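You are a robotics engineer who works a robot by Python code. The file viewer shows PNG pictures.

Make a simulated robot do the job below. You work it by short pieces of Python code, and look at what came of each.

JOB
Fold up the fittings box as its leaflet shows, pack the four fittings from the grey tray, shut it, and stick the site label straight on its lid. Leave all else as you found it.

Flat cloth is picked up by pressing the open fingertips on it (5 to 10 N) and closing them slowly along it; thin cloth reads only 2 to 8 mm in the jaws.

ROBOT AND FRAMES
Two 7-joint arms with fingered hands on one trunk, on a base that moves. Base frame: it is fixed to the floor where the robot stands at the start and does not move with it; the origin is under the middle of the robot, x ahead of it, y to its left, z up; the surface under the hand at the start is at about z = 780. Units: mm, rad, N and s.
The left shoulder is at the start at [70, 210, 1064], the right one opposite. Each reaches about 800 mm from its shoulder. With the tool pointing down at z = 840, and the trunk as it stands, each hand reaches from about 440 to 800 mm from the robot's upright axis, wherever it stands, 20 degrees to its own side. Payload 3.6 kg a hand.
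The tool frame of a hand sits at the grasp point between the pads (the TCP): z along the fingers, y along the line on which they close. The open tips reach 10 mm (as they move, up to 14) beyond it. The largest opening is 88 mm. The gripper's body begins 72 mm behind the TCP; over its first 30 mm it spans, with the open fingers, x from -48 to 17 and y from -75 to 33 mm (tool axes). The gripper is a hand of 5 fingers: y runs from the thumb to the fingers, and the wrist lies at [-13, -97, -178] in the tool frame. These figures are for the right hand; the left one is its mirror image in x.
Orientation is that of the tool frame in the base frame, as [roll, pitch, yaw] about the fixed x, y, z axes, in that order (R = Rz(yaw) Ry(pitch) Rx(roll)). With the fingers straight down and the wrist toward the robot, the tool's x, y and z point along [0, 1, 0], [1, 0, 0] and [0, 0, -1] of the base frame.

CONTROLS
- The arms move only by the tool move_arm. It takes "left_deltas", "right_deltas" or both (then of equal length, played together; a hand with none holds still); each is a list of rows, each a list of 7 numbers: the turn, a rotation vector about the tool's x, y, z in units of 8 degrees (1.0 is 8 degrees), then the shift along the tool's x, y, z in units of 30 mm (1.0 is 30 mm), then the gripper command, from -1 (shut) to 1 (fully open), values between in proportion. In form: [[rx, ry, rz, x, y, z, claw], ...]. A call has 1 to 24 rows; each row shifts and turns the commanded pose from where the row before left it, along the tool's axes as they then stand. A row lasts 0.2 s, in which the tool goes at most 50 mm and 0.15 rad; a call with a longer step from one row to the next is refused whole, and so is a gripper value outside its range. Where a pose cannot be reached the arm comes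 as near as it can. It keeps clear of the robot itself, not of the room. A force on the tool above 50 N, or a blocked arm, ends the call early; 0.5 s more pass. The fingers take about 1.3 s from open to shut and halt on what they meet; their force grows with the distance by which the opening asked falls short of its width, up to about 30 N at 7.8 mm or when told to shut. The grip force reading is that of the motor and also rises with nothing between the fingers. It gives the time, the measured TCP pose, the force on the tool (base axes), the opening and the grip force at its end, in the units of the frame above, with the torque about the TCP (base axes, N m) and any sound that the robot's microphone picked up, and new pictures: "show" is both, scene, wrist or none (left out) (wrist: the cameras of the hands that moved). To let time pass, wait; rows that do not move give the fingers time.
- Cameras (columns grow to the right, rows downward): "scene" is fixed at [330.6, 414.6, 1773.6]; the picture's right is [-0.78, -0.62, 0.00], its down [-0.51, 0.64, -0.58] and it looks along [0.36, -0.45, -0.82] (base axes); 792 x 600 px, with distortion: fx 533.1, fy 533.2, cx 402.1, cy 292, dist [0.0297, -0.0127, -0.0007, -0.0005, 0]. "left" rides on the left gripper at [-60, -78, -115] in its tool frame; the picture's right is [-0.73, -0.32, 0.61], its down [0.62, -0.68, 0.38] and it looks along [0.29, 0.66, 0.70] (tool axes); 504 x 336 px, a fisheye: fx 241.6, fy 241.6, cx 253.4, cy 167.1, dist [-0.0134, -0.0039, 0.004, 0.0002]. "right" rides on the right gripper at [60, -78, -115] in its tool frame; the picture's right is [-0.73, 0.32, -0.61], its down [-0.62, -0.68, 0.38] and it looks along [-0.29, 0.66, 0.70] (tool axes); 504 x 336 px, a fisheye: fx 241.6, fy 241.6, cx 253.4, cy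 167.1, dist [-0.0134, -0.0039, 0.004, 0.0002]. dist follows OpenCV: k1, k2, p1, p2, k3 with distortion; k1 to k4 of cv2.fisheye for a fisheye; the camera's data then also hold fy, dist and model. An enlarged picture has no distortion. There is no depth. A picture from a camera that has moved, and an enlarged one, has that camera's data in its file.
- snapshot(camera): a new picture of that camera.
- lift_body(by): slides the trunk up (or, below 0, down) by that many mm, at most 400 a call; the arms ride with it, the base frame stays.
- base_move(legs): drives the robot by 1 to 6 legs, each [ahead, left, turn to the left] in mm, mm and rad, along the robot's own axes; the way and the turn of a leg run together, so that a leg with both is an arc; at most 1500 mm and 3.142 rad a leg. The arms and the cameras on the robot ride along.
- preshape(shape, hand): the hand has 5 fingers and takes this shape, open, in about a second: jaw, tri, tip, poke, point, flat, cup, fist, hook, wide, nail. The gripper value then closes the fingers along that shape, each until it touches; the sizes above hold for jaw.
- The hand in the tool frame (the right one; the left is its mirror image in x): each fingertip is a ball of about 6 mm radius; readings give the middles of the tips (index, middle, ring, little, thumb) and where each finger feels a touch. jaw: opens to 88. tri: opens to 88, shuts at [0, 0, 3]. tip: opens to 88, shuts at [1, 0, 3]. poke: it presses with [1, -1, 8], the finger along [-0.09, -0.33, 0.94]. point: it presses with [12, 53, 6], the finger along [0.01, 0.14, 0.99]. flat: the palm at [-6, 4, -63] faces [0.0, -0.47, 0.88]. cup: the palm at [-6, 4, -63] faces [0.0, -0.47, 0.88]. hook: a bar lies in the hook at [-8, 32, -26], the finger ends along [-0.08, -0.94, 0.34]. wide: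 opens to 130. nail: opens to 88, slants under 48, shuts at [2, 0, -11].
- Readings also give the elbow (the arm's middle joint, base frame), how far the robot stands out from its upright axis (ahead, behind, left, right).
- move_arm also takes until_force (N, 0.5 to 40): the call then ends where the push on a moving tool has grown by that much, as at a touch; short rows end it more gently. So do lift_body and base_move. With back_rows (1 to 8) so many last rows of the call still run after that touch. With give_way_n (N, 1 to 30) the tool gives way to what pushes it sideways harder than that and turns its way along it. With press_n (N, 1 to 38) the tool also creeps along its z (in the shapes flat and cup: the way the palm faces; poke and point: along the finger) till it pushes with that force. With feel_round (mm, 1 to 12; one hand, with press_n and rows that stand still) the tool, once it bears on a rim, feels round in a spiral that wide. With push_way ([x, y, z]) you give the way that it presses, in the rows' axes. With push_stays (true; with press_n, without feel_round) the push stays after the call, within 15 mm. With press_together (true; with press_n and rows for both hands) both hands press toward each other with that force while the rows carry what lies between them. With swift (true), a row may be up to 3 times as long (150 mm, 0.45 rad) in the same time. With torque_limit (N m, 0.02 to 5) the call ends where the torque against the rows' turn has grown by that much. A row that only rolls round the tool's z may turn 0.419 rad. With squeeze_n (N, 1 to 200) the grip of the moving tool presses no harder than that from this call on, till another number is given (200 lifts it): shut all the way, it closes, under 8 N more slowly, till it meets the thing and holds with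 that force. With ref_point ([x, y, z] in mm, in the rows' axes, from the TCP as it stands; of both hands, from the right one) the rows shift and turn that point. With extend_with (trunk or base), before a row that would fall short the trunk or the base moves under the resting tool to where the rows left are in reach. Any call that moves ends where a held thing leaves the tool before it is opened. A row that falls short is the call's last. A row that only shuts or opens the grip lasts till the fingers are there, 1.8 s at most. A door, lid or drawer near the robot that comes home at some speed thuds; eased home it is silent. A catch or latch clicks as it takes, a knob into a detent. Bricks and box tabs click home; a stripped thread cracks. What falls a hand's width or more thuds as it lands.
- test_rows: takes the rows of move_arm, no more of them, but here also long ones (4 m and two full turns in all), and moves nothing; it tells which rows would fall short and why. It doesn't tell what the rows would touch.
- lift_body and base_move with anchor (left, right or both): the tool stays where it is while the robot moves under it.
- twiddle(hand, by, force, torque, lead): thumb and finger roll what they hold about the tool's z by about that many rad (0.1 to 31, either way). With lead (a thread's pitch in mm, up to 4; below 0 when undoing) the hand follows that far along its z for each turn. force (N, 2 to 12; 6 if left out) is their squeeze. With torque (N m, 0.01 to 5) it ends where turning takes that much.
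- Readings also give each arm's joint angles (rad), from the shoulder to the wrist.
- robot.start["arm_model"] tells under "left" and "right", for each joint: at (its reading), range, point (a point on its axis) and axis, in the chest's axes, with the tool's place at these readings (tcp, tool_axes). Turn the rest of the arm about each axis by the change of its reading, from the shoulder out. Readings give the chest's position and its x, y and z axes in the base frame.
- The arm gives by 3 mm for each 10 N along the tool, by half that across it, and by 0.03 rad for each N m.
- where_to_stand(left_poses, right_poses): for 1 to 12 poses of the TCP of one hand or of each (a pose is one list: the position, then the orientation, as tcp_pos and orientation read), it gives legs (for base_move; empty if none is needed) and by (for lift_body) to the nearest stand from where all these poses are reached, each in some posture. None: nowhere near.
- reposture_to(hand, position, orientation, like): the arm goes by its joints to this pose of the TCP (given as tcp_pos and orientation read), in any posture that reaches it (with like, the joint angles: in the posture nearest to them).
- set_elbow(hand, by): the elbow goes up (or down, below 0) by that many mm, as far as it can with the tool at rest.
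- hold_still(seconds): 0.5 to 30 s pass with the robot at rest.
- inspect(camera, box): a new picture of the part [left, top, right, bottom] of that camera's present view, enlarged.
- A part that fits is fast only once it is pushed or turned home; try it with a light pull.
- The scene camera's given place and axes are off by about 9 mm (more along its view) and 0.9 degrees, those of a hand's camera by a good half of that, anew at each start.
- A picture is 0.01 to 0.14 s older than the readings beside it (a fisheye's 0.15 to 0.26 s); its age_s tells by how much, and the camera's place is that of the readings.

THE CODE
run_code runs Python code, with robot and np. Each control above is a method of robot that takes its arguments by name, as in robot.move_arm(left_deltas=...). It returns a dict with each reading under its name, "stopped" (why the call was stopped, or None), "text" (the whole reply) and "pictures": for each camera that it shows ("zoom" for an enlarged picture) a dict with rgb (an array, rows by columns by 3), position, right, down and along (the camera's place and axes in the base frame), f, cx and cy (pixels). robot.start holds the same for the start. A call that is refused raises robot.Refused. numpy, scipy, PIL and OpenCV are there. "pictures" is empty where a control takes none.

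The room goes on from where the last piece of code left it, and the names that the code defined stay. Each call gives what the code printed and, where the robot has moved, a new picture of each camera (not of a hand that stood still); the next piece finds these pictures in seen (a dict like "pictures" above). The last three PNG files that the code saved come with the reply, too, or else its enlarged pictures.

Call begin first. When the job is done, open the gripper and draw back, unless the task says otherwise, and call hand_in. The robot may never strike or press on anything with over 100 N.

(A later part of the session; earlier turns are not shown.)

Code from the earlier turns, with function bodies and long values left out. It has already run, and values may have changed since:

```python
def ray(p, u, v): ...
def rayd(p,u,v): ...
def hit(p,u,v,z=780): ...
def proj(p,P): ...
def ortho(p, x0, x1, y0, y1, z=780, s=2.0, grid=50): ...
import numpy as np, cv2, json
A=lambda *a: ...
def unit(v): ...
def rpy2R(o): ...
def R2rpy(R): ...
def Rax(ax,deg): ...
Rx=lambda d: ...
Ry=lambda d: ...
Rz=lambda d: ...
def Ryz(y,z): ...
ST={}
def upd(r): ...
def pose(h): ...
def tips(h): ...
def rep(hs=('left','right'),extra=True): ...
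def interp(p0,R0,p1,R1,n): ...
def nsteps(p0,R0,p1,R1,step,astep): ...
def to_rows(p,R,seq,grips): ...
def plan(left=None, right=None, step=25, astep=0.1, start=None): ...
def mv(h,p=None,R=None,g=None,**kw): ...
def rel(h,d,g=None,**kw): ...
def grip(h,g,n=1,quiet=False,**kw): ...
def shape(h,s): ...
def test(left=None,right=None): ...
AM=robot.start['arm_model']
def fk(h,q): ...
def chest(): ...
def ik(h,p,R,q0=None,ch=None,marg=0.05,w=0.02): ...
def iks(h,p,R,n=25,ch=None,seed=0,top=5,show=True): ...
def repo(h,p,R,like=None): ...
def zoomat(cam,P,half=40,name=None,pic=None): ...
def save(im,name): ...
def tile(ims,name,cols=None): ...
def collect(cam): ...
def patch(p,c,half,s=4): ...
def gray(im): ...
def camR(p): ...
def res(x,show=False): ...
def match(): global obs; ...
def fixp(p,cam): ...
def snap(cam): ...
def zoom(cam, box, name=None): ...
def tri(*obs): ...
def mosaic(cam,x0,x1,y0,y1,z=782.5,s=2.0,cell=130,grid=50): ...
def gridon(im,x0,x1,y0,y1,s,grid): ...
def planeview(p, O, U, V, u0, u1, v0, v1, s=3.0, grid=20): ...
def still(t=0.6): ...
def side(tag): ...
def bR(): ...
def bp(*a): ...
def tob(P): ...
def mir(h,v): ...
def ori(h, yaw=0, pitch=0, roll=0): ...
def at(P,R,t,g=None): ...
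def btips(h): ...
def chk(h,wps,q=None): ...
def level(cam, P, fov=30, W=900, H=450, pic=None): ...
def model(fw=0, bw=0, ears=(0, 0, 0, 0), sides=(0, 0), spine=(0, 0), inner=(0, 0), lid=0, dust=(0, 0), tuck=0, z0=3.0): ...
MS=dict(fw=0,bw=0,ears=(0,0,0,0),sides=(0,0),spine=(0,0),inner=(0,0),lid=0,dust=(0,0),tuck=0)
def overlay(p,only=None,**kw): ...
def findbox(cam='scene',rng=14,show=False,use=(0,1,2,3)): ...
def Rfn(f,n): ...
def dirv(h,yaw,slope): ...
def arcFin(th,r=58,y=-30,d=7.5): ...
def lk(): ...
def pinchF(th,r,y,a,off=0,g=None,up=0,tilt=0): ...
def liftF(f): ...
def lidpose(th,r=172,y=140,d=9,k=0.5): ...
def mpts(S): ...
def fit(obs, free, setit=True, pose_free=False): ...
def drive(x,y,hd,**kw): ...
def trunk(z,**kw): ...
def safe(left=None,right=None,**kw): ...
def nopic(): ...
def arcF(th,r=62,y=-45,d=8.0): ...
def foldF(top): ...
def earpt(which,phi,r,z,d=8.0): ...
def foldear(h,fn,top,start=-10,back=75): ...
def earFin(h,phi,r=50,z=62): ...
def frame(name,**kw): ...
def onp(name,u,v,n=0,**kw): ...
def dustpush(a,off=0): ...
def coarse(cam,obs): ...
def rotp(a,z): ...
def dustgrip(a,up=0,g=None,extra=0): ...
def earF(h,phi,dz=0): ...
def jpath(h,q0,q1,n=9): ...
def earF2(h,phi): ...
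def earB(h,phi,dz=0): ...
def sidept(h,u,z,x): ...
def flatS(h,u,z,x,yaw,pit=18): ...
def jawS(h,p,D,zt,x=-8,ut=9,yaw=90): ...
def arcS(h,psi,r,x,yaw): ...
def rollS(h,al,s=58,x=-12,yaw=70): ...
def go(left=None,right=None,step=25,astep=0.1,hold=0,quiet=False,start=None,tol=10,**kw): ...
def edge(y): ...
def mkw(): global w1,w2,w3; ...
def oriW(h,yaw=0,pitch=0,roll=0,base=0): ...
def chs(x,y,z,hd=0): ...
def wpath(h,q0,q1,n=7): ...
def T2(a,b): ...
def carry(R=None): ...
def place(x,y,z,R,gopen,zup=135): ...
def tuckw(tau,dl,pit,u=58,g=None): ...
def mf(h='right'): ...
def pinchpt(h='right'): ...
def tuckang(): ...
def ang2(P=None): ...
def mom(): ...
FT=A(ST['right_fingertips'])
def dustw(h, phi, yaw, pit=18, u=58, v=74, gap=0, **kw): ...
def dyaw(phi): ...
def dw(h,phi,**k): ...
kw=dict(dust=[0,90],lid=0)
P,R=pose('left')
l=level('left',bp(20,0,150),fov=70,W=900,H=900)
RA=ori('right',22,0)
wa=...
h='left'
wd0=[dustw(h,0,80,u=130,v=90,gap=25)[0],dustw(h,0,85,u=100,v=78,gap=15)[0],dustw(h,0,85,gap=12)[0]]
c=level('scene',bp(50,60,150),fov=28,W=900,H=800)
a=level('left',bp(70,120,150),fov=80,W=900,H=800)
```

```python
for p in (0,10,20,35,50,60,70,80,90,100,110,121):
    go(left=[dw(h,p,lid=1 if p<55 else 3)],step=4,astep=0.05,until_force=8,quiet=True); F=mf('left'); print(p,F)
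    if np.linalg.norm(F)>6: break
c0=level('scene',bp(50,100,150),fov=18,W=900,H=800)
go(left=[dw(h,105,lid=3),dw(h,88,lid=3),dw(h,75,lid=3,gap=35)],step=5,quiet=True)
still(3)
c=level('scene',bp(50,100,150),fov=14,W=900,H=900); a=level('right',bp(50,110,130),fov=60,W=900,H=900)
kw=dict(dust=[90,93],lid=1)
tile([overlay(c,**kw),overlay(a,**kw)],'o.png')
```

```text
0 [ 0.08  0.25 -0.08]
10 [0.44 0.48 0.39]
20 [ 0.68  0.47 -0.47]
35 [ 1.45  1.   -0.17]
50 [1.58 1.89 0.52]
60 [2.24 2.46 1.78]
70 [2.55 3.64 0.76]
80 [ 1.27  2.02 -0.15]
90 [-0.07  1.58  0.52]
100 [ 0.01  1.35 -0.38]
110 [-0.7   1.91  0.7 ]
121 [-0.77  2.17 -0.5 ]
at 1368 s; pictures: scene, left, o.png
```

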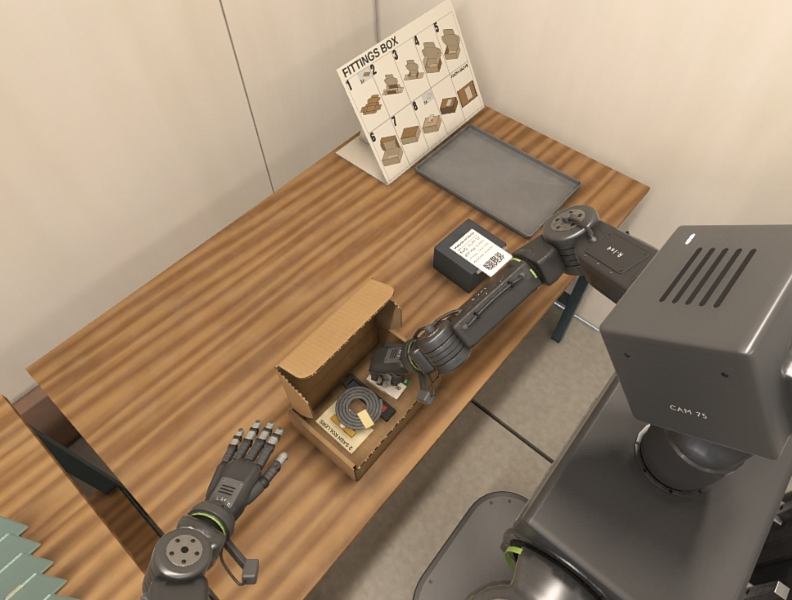

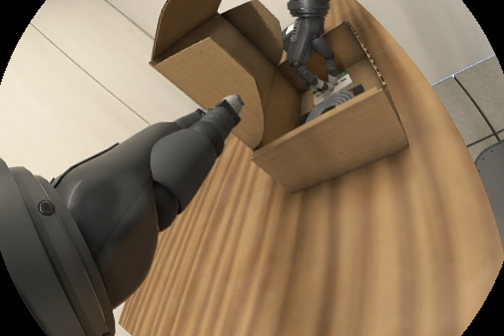

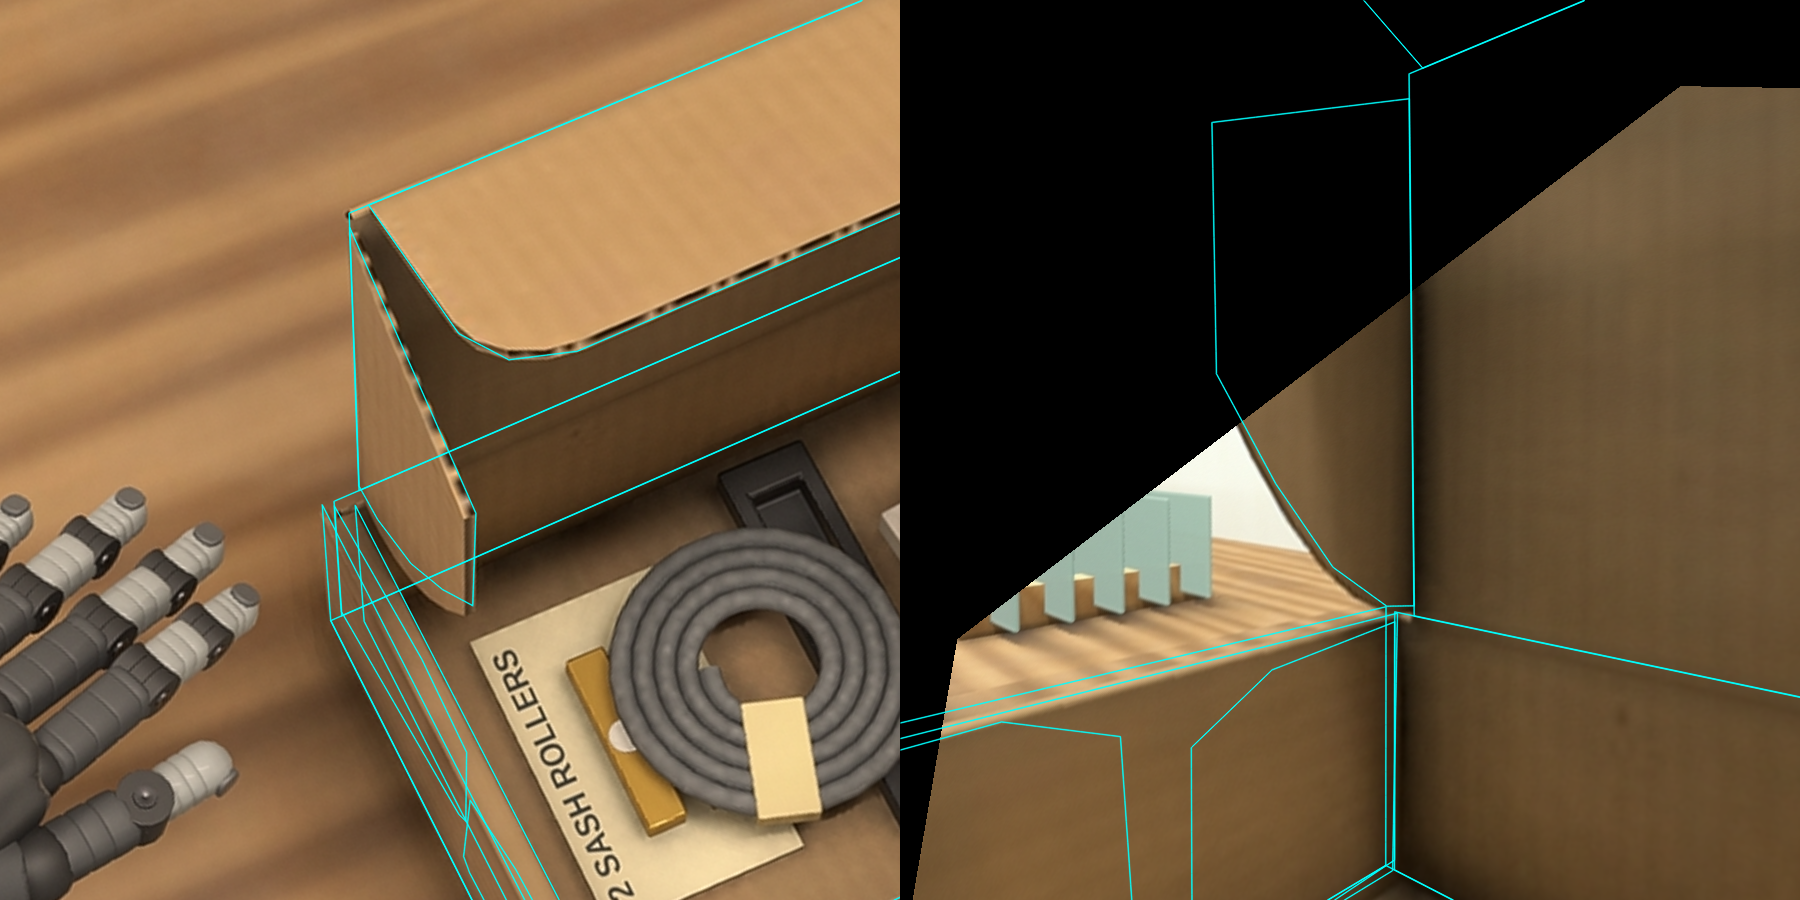

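```python
go(left=[dw(h,88,lid=3),dw(h,100,lid=3),dw(h,112,lid=3),dw(h,126,lid=3)],step=5,until_force=8,quiet=True); print(mf('left'))
go(left=[dw(h,105,lid=3),dw(h,88,lid=3),dw(h,75,lid=3,gap=45)],step=5,quiet=True)
MS['dust']=[93,93]
P,R=pose('left'); go(left=[(P+A(-30,40,30),R)],quiet=True)
shape('left','jaw'); grip('left',-0.85,n=1,quiet=True)
P,R=pose('right')
go(right=[(P+A(0,0,20),R),(bp(-12,-52,75),R),(bp(-40,-55,115),R)],step=10,until_force=4,quiet=True)
drive(100,134,0)
# cameras in the planes of the side walls, in front of the box
def campose(h,C,R): return (A(C)-R@mir(h,A(60,-78,-115)),R)
wr=campose('right',bp(-230,-114,230),ori('right',-10,40)); wl=campose('left',bp(-230,114,230),ori('left',-10,40))
print(tob(wr[0]),tob(wl[0])); chk('right',[wr]); chk('left',[wl]); print(test(left=[wl],right=[wr]))
```

```text
[-0.7   2.33 -0.23]
base [100.4, 136.7, 0.001] None
[-108.78 -196.3   192.04] [-108.78  196.3   192.04]
[0.07, 0.81, -0.74, 2.46, -0.66, -1.36, 1.24] err 15.4 2.1 marg 0.05 elb [ 212. -279.  975.] wr [ 359.  -33. 1030.]
[0.11, 0.8, -0.76, 2.46, 2.51, 1.36, -1.92] err 12.6 1.6 marg 0.05 elb [217. 555. 974.] wr [ 361.  307. 1033.]
left hand would fall short: row 1 (row 1: joint 4 at its end (1 is at the shoulder); short by 23.0 mm and 0.279 rad; the last pose is in reach with the trunk moved by 50.0 mm; with extend_with the robot looks for a place from which the rows are in reach)
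right hand would fall short: row 1 (row 1: joint 3, 4, 6 at its end (1 is at the shoulder); short by 86.0 mm and 0.471 rad; the last pose is in reach with the trunk moved by 50.0 mm; with extend_with the robot looks for a place from which the rows are in reach)
left fingertips at the last pose, as now bent (base frame): [[549.0, 328.0, 977.0], [546.0, 342.0, 977.0], [543.0, 356.0, 980.0], [535.0, 368.0, 988.0], [533.0, 331.0, 964.0]]
right fingertips at the last pose, as now bent (base frame): [[546.0, -58.0, 975.0], [544.0, -72.0, 975.0], [539.0, -85.0, 977.0], [532.0, -97.0, 986.0], [531.0, -60.0, 963.0]]
at 1392 s; pictures: scene, right, left
```

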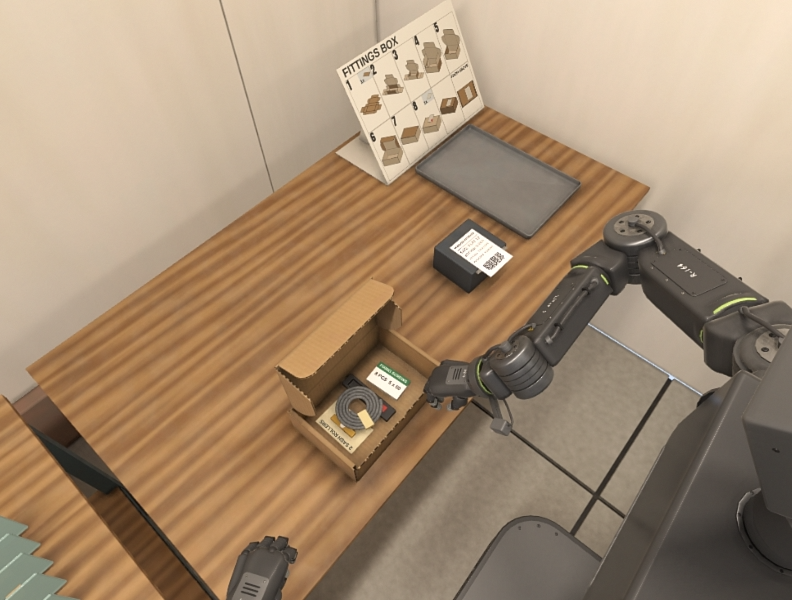

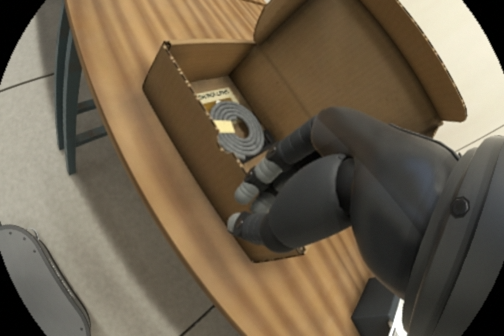

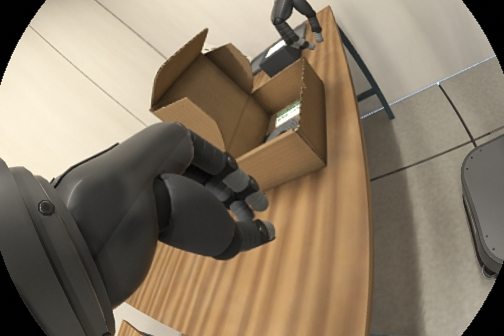

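```python
wr=campose('right',bp(-185,-114,215),ori('right',12,12)); wl=campose('left',bp(-185,114,215),ori('left',12,12))
print(tob(wr[0]),tob(wl[0]))
safe(left=[wl],right=[wr]); still(1.0)
print(np.round(ST['left_joint angles'],2),np.round(ST['right_joint angles'],2))
l=level('left',bp(30,114,130),fov=30,W=600,H=1000); r=level('right',bp(30,-114,130),fov=30,W=600,H=1000)
tile([l['rgb'],r['rgb']],'o.png'); tile([overlay(l),overlay(r)],'p.png')
```

```text
[ -74.51 -151.85  118.73] [-74.51 151.85 118.73]
L p[574.0, 286.7, 899.2] o[2.927, -0.002, 1.353] F[-0.3, -0.6, 0.6] w4.8 gf0.0
R p[572.4, -16.4, 899.4] o[2.933, -0.005, 1.77] F[-1.1, 0.1, 0.6] w7.4 gf0.0
  > left joints allow a turn about the tool's z of: [0.873, -0.349]
  > right joints allow a turn about the tool's z of: [0.349, -0.873]
[ 0.97  1.   -1.45  2.24  0.26 -1.09  1.27] [ 1.04  1.03 -1.54  2.26  0.25 -1.09  1.34]
at 1397 s; pictures: scene, right, left, o.png, p.png
```

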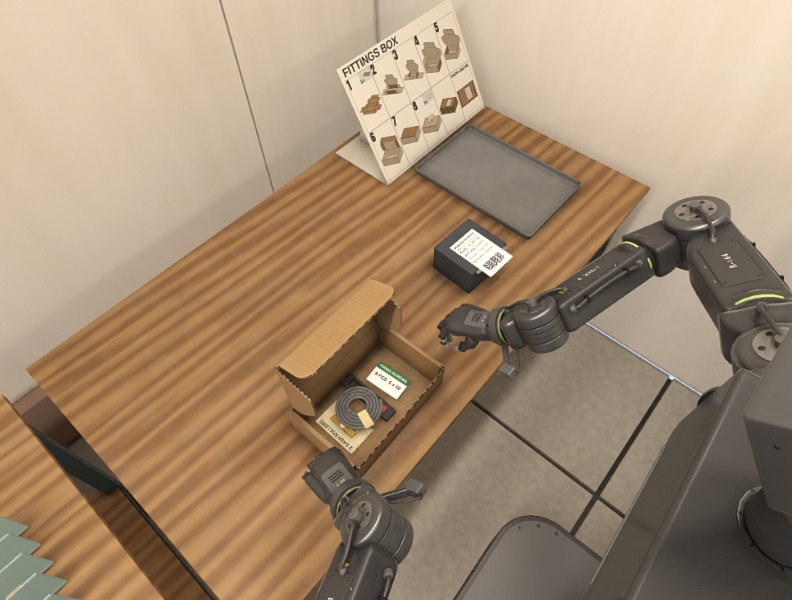

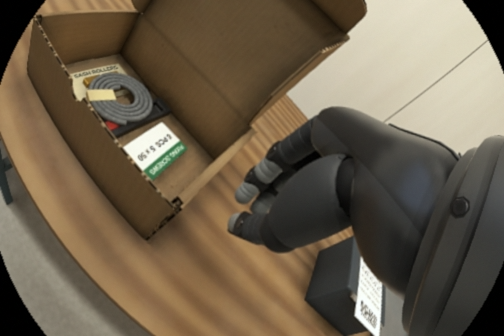

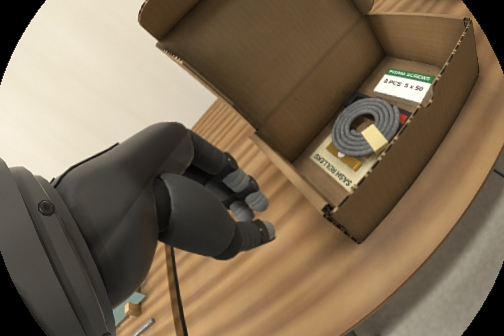

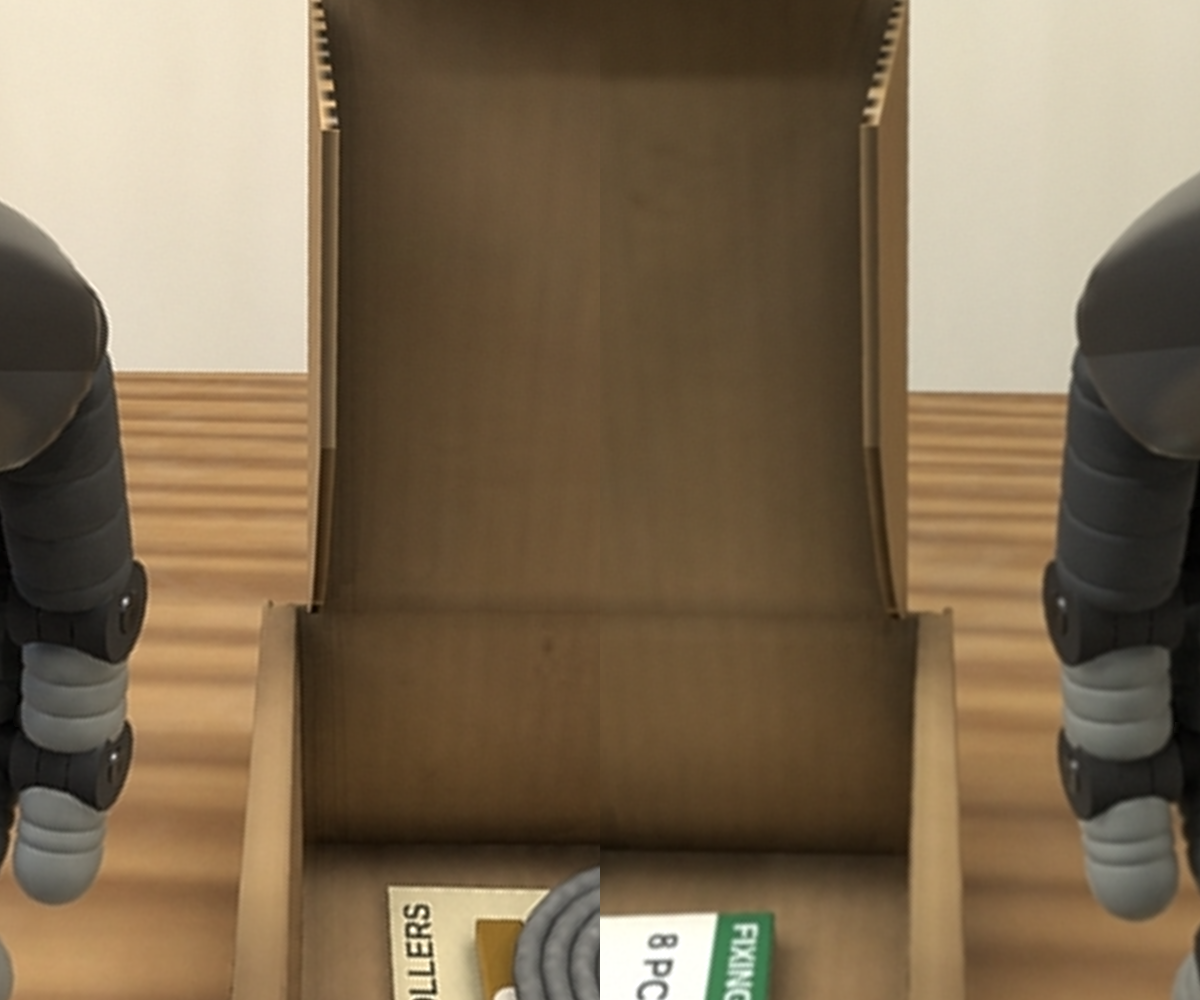

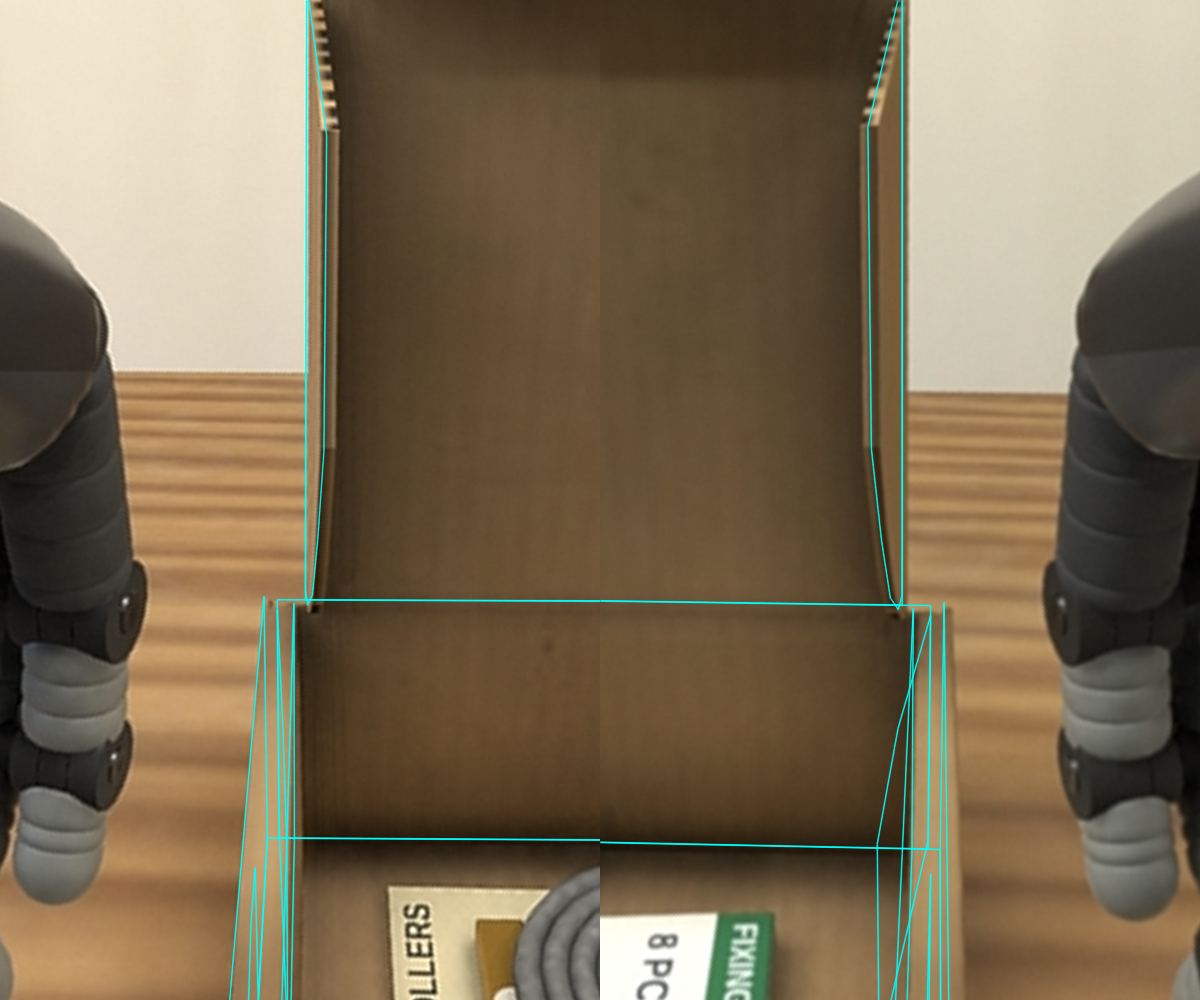

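```python
safe(left=[(bp(-40,270,170),ori('left',55,15))],right=[(bp(-120,-60,120),ori('right',15,25))],quiet=True)
drive(150,190,0)
shape('left','flat')
def lidw(dl,v=132,y=97,gap=0,yaw=85):
    o,F=frame('lid',lid=dl); return at(o+F@A(v,y,-7.4-gap),ori('left',yaw,18),mir('left',FT[0]))
RS_=ori('right',20,40)
ws=[(bp(-150,30,90),RS_,-0.85),(bp(-125,75,32),RS_,-0.85),(bp(-103,75,30),RS_,-0.85)]
wl0=[lidw(1,y=190,gap=15,yaw=75),lidw(1,y=140,gap=15),lidw(1,gap=12)]
wl1=[lidw(d) for d in (1,10,20,30,40,50,60,68)]
chk('right',ws); chk('left',wl0+wl1[::3]); print(test(right=ws)); print(test(left=wl0+wl1))
```

```text
base [147.1, 190.0, -0.001] None
[0.58, 0.72, -1.77, 2.31, -0.91, -1.36, 1.58] err 0.0 0.0 marg 0.05 elb [ 353. -198.  985.] wr [325.  91. 944.]
[0.56, 0.53, -1.75, 2.01, -0.91, -1.3, 1.68] err 0.0 0.0 marg 0.12 elb [ 364. -148.  958.] wr [350. 136. 886.]
[0.59, 0.53, -1.73, 1.97, -0.88, -1.25, 1.69] err 0.0 0.0 marg 0.16 elb [ 372. -146.  962.] wr [372. 135. 884.]
[1.26, 0.84, -1.4, 1.2, 2.32, -1.0, -1.31] err 0.0 0.0 marg 0.41 elb [ 437.  612. 1132.] wr [ 717.  539. 1089.]
[1.29, 0.64, -1.4, 1.01, 2.33, -1.15, -1.41] err 0.0 0.0 marg 0.26 elb [ 474.  564. 1129.] wr [ 754.  491. 1089.]
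[1.29, 0.6, -1.42, 1.07, 2.3, -1.06, -1.33] err 0.0 0.0 marg 0.35 elb [ 480.  553. 1128.] wr [ 751.  448. 1089.]
[1.29, 0.64, -1.43, 1.16, 2.29, -1.03, -1.31] err 0.0 0.0 marg 0.39 elb [ 473.  565. 1128.] wr [ 739.  448. 1089.]
[1.24, 0.83, -1.47, 1.53, 2.24, -0.86, -1.2] err 0.0 0.0 marg 0.56 elb [ 436.  611. 1125.] wr [ 674.  449. 1075.]
[1.13, 0.93, -1.51, 1.7, 2.19, -0.72, -1.22] err 0.0 0.0 marg 0.67 elb [ 409.  631. 1111.] wr [ 623.  449. 1029.]
every row is in reach
right fingertips at the last pose, as now bent (base frame): [[553.0, 217.0, 813.0], [557.0, 204.0, 813.0], [560.0, 190.0, 815.0], [560.0, 176.0, 824.0], [541.0, 208.0, 801.0]]
every row is in reach
left fingertips at the last pose, as now bent (base frame): [[607.0, 232.0, 914.0], [627.0, 225.0, 914.0], [644.0, 235.0, 911.0], [663.0, 257.0, 918.0], [577.0, 268.0, 924.0]]
at 1402 s; pictures: scene, right, left
```

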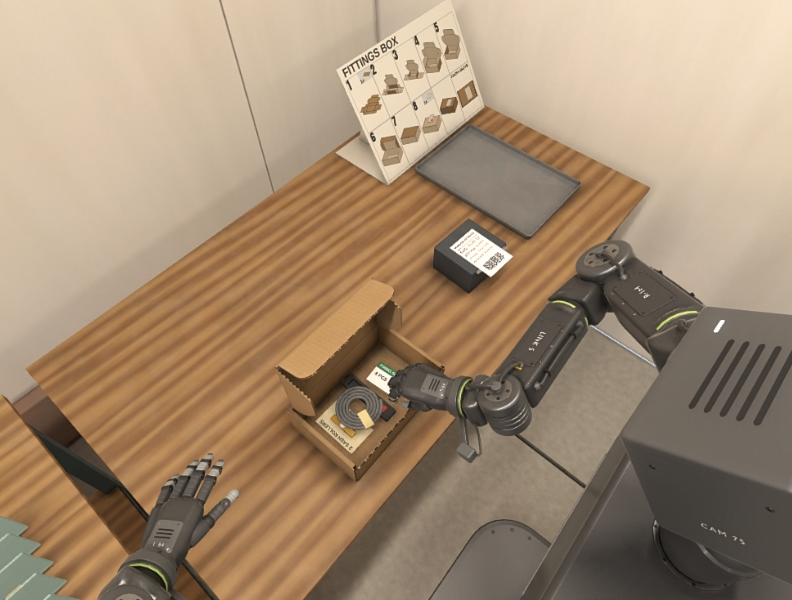

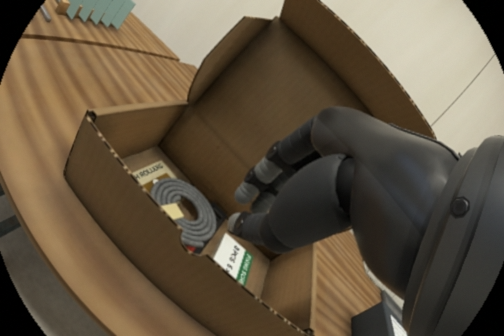

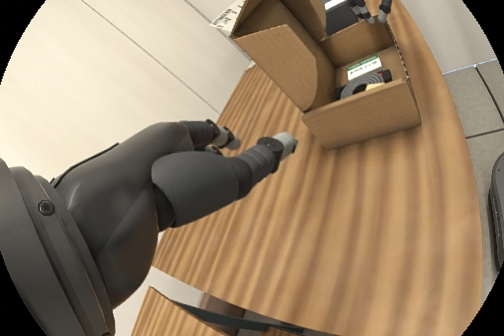

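```python
ws=[(bp(-150,10,122),RS_,-0.85),(bp(-135,70,60),RS_,-0.85),(bp(-120,75,30),RS_,-0.85)]
go(right=ws,quiet=True)
go(right=[(bp(-107,75,30),RS_,-0.85)],step=3,until_force=2)
go(left=wl0,step=15,quiet=True)
for w_ in wl1[:4]:
    go(left=[w_],step=5,until_force=6,quiet=True); print(mf('left'),np.round(ST['right_mean force'],2),ST['left_touch'][:2])
c=level('scene',bp(0,30,130),fov=28,W=900,H=800); a=level('left',bp(20,110,120),fov=80,W=900,H=800)
tile([overlay(c,lid=30),overlay(a,lid=30)],'o.png')
```

```text
R p[541.3, 210.8, 808.4] o[2.44, 0.004, 1.912] F[0.3, -0.1, 0.6] w7.5 gf0.1
  > right_touch: [-, -, [-27.3, 24.4, -5.3], -, -]
  > right joints allow a turn about the tool's z of: [1.396, -2.269]
[-0.28  0.3  -0.2 ] [-0.51 -0.28 -0.2 ] [None, [5.0, 96.0, -18.9]]
[ 1.04 -0.32 -0.08] [-0.57 -0.09  0.01] [[-15.0, 68.6, -30.5], None]
[1.64 0.7  0.76] [-0.72 -0.28 -0.75] [[-13.8, 79.5, -20.0], None]
[2.26 0.64 0.45] [-2.03 -0.69  0.3 ] [[-14.8, 80.0, -19.9], None]
at 1419 s; pictures: scene, right, left, o.png
```

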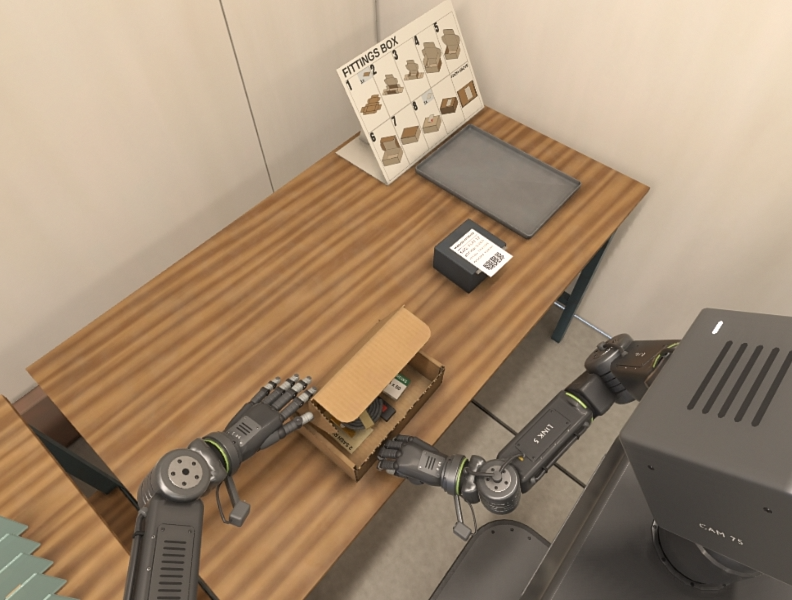

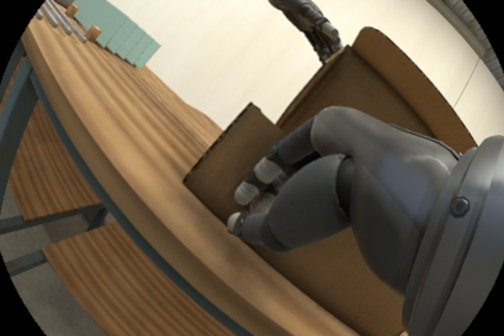

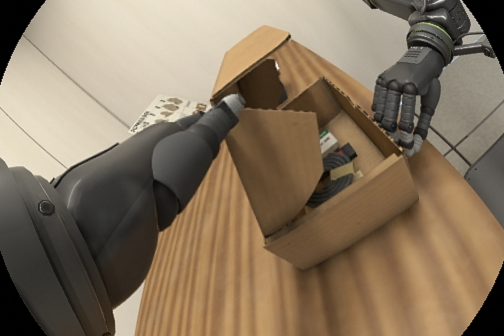

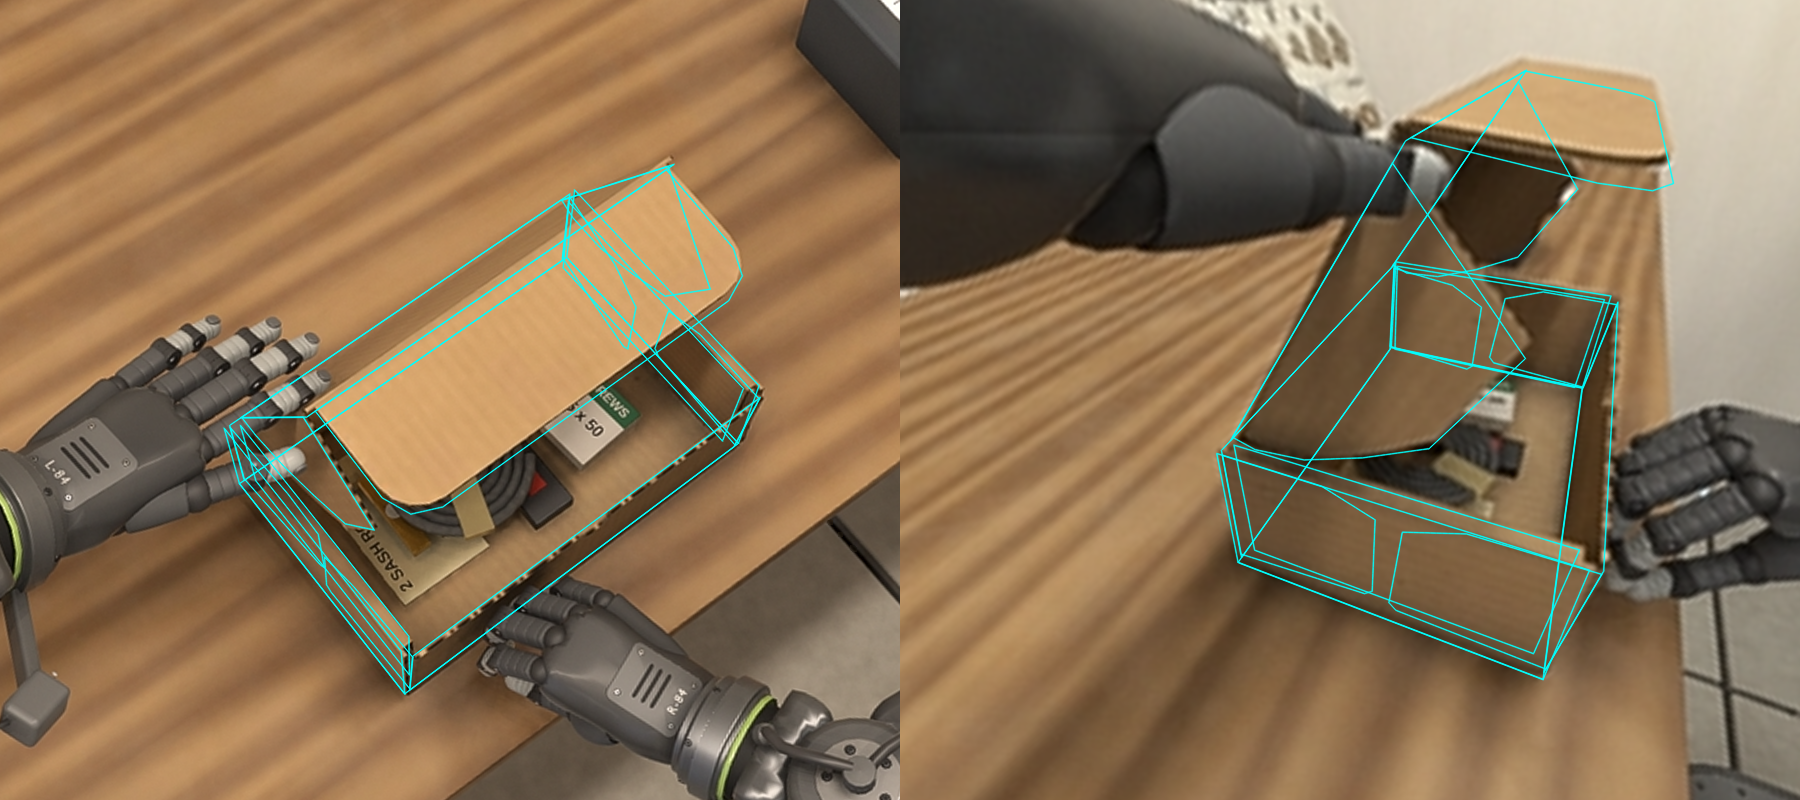

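```python
for d in (40,50,58):
    go(left=[lidw(d)],step=5,until_force=5,quiet=True); print(d,mf('left'),np.round(ST['right_mean force'],2),ST['left_touch'])
go(right=[(bp(-170,60,35),RS_,-0.85)],step=10,quiet=True)
for d in (64,69):
    go(left=[lidw(d)],step=5,until_force=5,quiet=True); print(d,mf('left'),ST['left_touch'])
c=level('scene',bp(0,30,100),fov=28,W=900,H=800); a=level('left',bp(-30,110,90),fov=80,W=900,H=800)
tile([overlay(c,lid=69),overlay(a,lid=69)],'o.png')
```

```text
40 [1.9  0.01 1.11] [-1.46  0.29 -0.02] [[-13.8, 78.6, -17.0], None, None, None, None]
50 [0.91 0.48 1.51] [-0.26 -0.05 -0.09] [[-13.2, 80.6, -17.9], None, None, None, None]
58 [ 0.53 -0.08  1.54] [-0.12  0.08  0.01] [[-11.5, 80.0, -18.8], None, None, None, None]
64 [ 0.92 -1.07  0.91] [[-12.0, 78.3, -15.7], None, None, None, None]
69 [0.85 0.43 0.84] [[-11.4, 78.6, -16.3], None, None, None, None]
at 1431 s; pictures: scene, right, left, o.png
```

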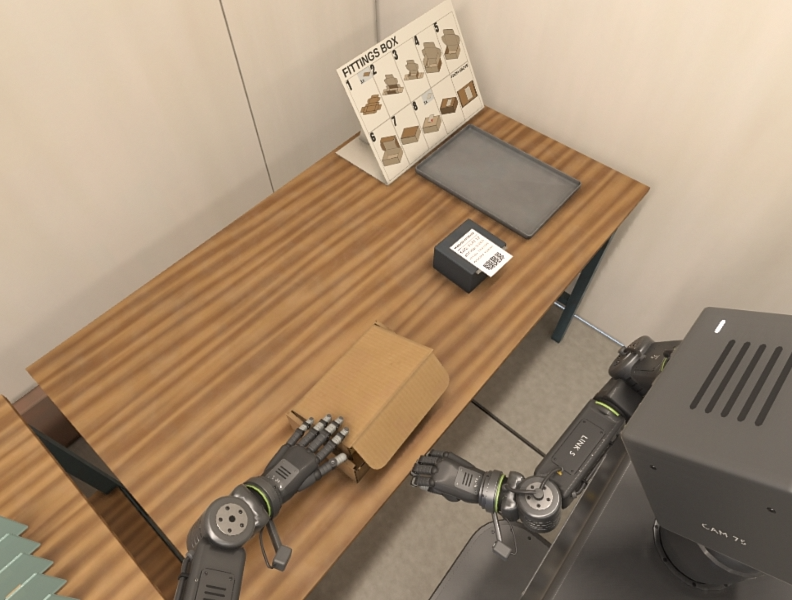

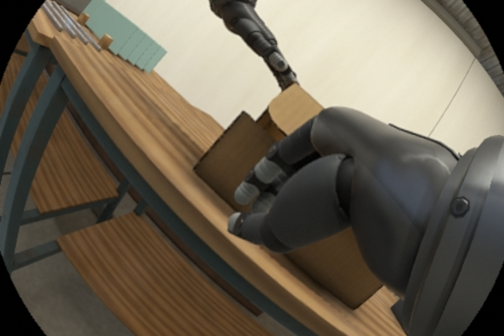

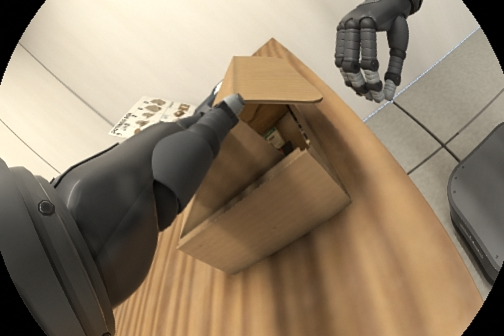

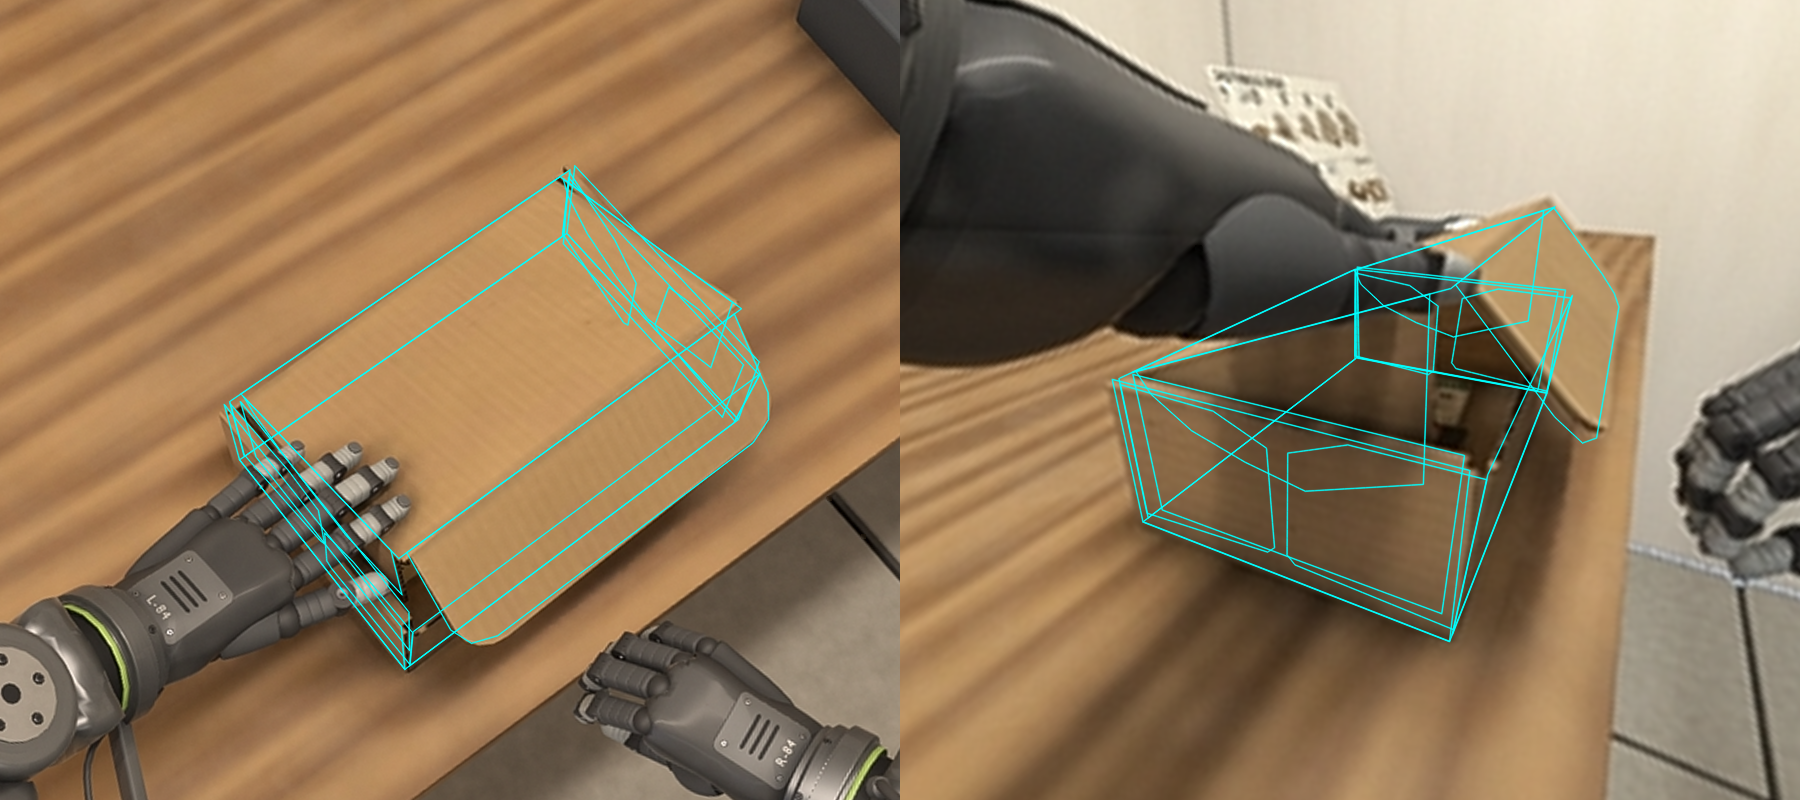

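```python
go(left=[lidw(d) for d in (62,54,46,38)]+[lidw(34,gap=12),lidw(34,gap=15,y=190)],step=6,quiet=True)
still(1.0)
c=level('scene',bp(0,30,120),fov=28,W=900,H=800); a=level('left',bp(-10,110,120),fov=70,W=900,H=800)
tile([overlay(c,lid=42),overlay(a,lid=42)],'o.png')
def tkw(dl,tau,cc=38,y=50,gap=0,yaw=25,pit=10):
    o,F=frame('tuck',lid=dl,tuck=tau); return at(o+F@A(cc,y,-7.4-gap),ori('right',yaw,pit),FT[1])
B=(bp(104,55,42),ori('left',90,5))
rgL=A(AM['left']['range']); rgR=A(AM['right']['range']); res=[]
for hd in (0,-15,-30):
  for cx in (120,160,200):
    for cy in (180,260,340):
      for cz in (1180,1260):
        ch=(A(cx,cy,cz),Rz(hd)); m=9
        q,e,ea,P=ik('left',*B,A(1.3,0.7,-1.4,1.3,2.0,-0.9,-1),ch=ch); m=min(m,np.minimum(q-rgL[:,0],rgL[:,1]-q).min()-e)
        q=A(1.2,0.9,-1.5,2.1,0.4,-1.0,1.1)
        for w_ in (tkw(42,66,gap=20),tkw(72,100)):
            q,e,ea,P=ik('right',w_[0],w_[1],q,ch=ch); m=min(m,np.minimum(q-rgR[:,0],rgR[:,1]-q).min()-e)
        res.append((round(m,2),hd,cx,cy,cz))
print(sorted(res)[::-1][:10])
```

```text
[(np.float64(0.4), -30, 120, 340, 1260), (np.float64(0.4), -30, 120, 260, 1260), (np.float64(0.3), -30, 120, 340, 1180), (np.float64(0.29), -30, 120, 260, 1180), (np.float64(0.27), -30, 160, 260, 1260), (np.float64(0.26), -30, 160, 340, 1260), (np.float64(0.24), -30, 120, 180, 1260), (np.float64(0.17), -30, 160, 260, 1180), (np.float64(0.16), -30, 160, 340, 1180), (np.float64(0.15), -30, 160, 180, 1260)]
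at 1440 s; pictures: scene, left, o.png
```

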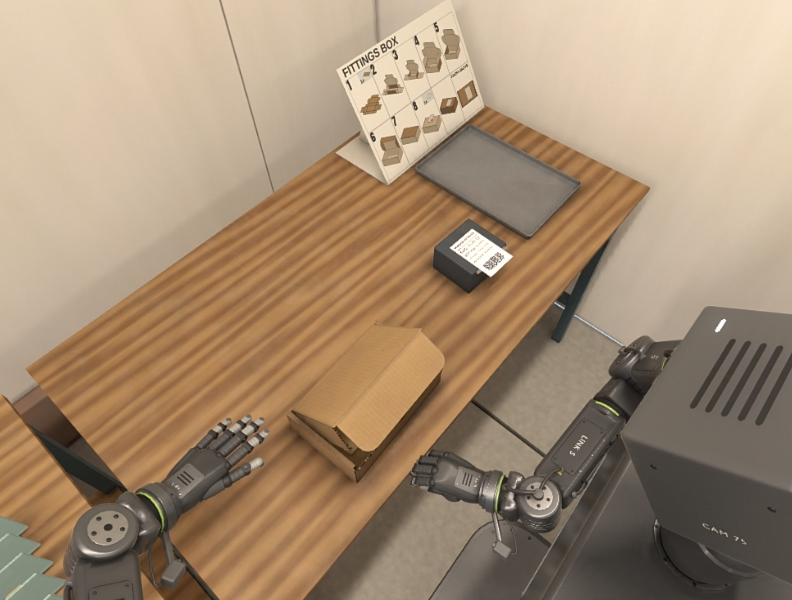

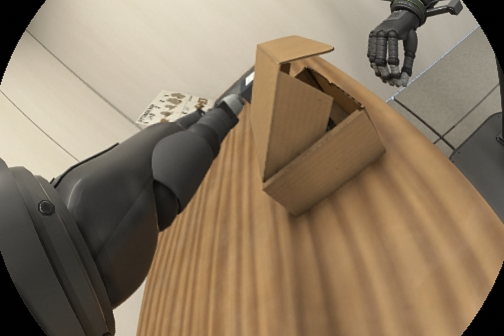

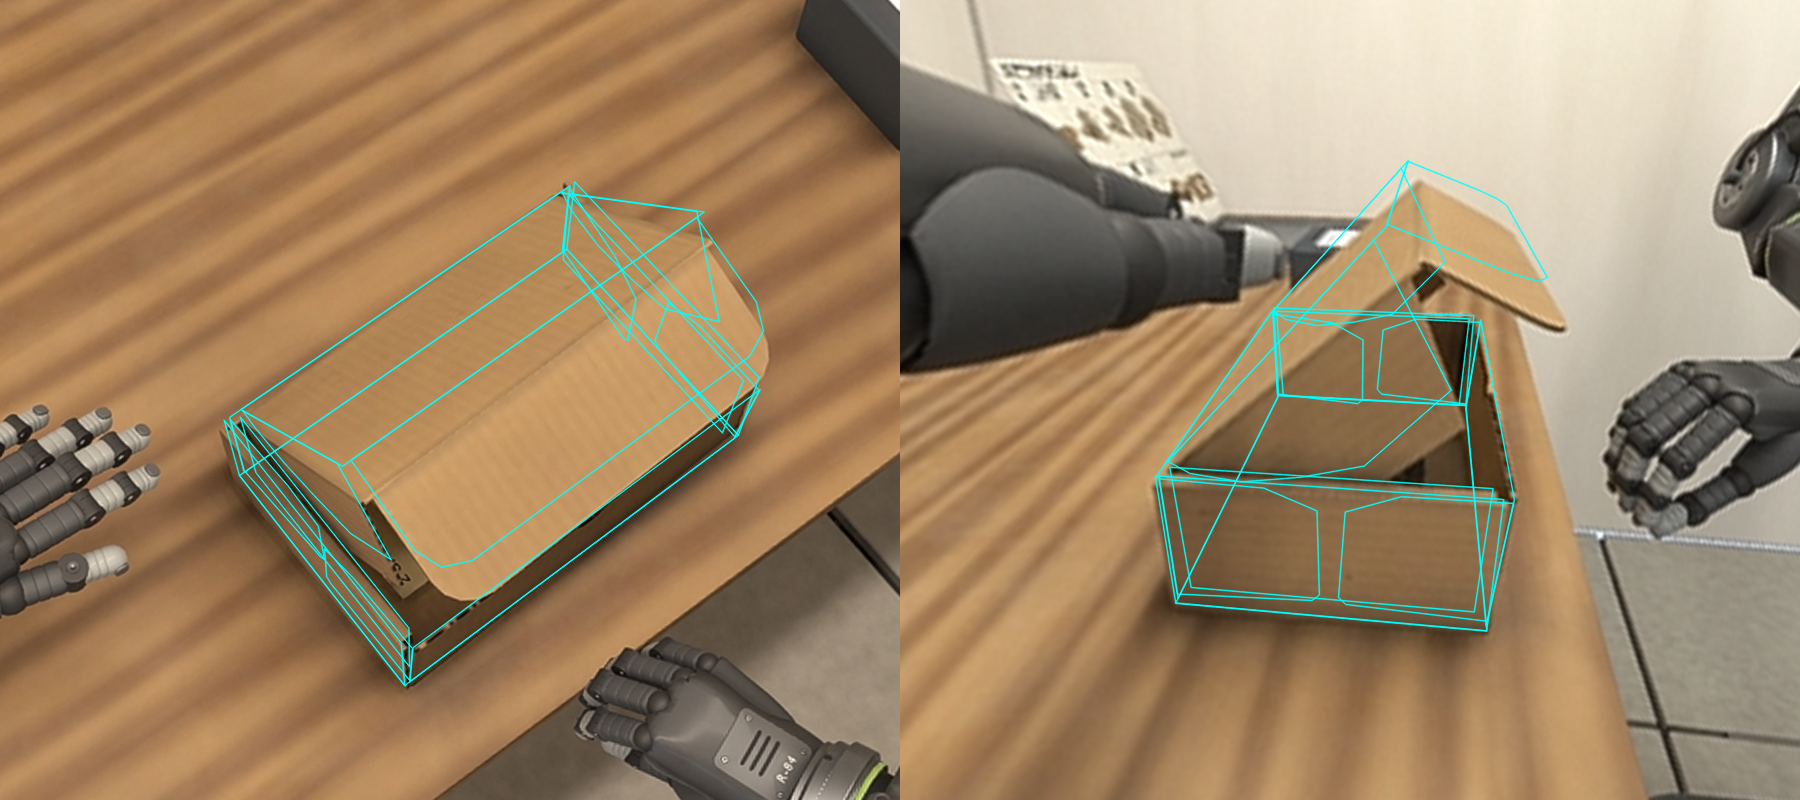

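```python
MS['lid']=50; MS['tuck']=66
fit([(c,367,501,'lid',2),(c,711,243,'lid',1),(a,519,182,'lid',1),(a,522,264,'lid',2),(c,222,430,'sL',1),(c,564,185,'back',1)],['lid'],pose_free=True)
P,R=pose('left'); safe(left=[(P+A(-20,90,60),R)],right=[(bp(-200,-20,90),ori('right',20,25))],quiet=True)
shape('left','jaw'); grip('left',-0.85,n=1,quiet=True)
trunk(1250); drive(120,300,-30)
print(tob(pose('left')[0]),tob(pose('right')[0]))
RB=ori('left',90,5)
wb=[(bp(110,170,200),ori('left',75,10)),(bp(125,70,130),RB),(bp(122,55,42),RB)]
chk('left',wb); print(test(left=wb))
```

```text
{'lid': 49.0, 'dx': 0.2, 'dy': 1.3, 'dyaw': 1.5} res [1.8 2.  1.9 1.6 1.5 1.6]
NOT MOVED: right hand would fall short: row 1 (row 1: joint 4 at its end (1 is at the shoulder); short by 10.0 mm and 0.017 rad; the last pose is in reach with the trunk moved by 50.0 mm; with extend_with the robot looks for a place from which the rows are in reach)
left fingertips at the last pose, as now bent (base frame): [[655.0, 413.0, 1044.0], [674.0, 405.0, 1043.0], [692.0, 414.0, 1044.0], [709.0, 436.0, 1049.0], [628.0, 448.0, 1053.0]]
right fingertips at the last pose, as now bent (base frame): [[455.0, 120.0, 871.0], [460.0, 107.0, 871.0], [465.0, 94.0, 874.0], [467.0, 81.0, 883.0], [441.0, 109.0, 863.0]]
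Traceback (most recent call last):
  File "code188", line 3, in <module>
    P,R=pose('left'); safe(left=[(P+A(-20,90,60),R)],right=[(bp(-200,-20,90),ori('right',20,25))],quiet=True)
                      ~~~~^^^^^^^^^^^^^^^^^^^^^^^^^^^^^^^^^^^^^^^^^^^^^^^^^^^^^^^^^^^^^^^^^^^^^^^^^^^^^^^^^^^
RuntimeError: reach
at 1440 s; pictures: scene
```

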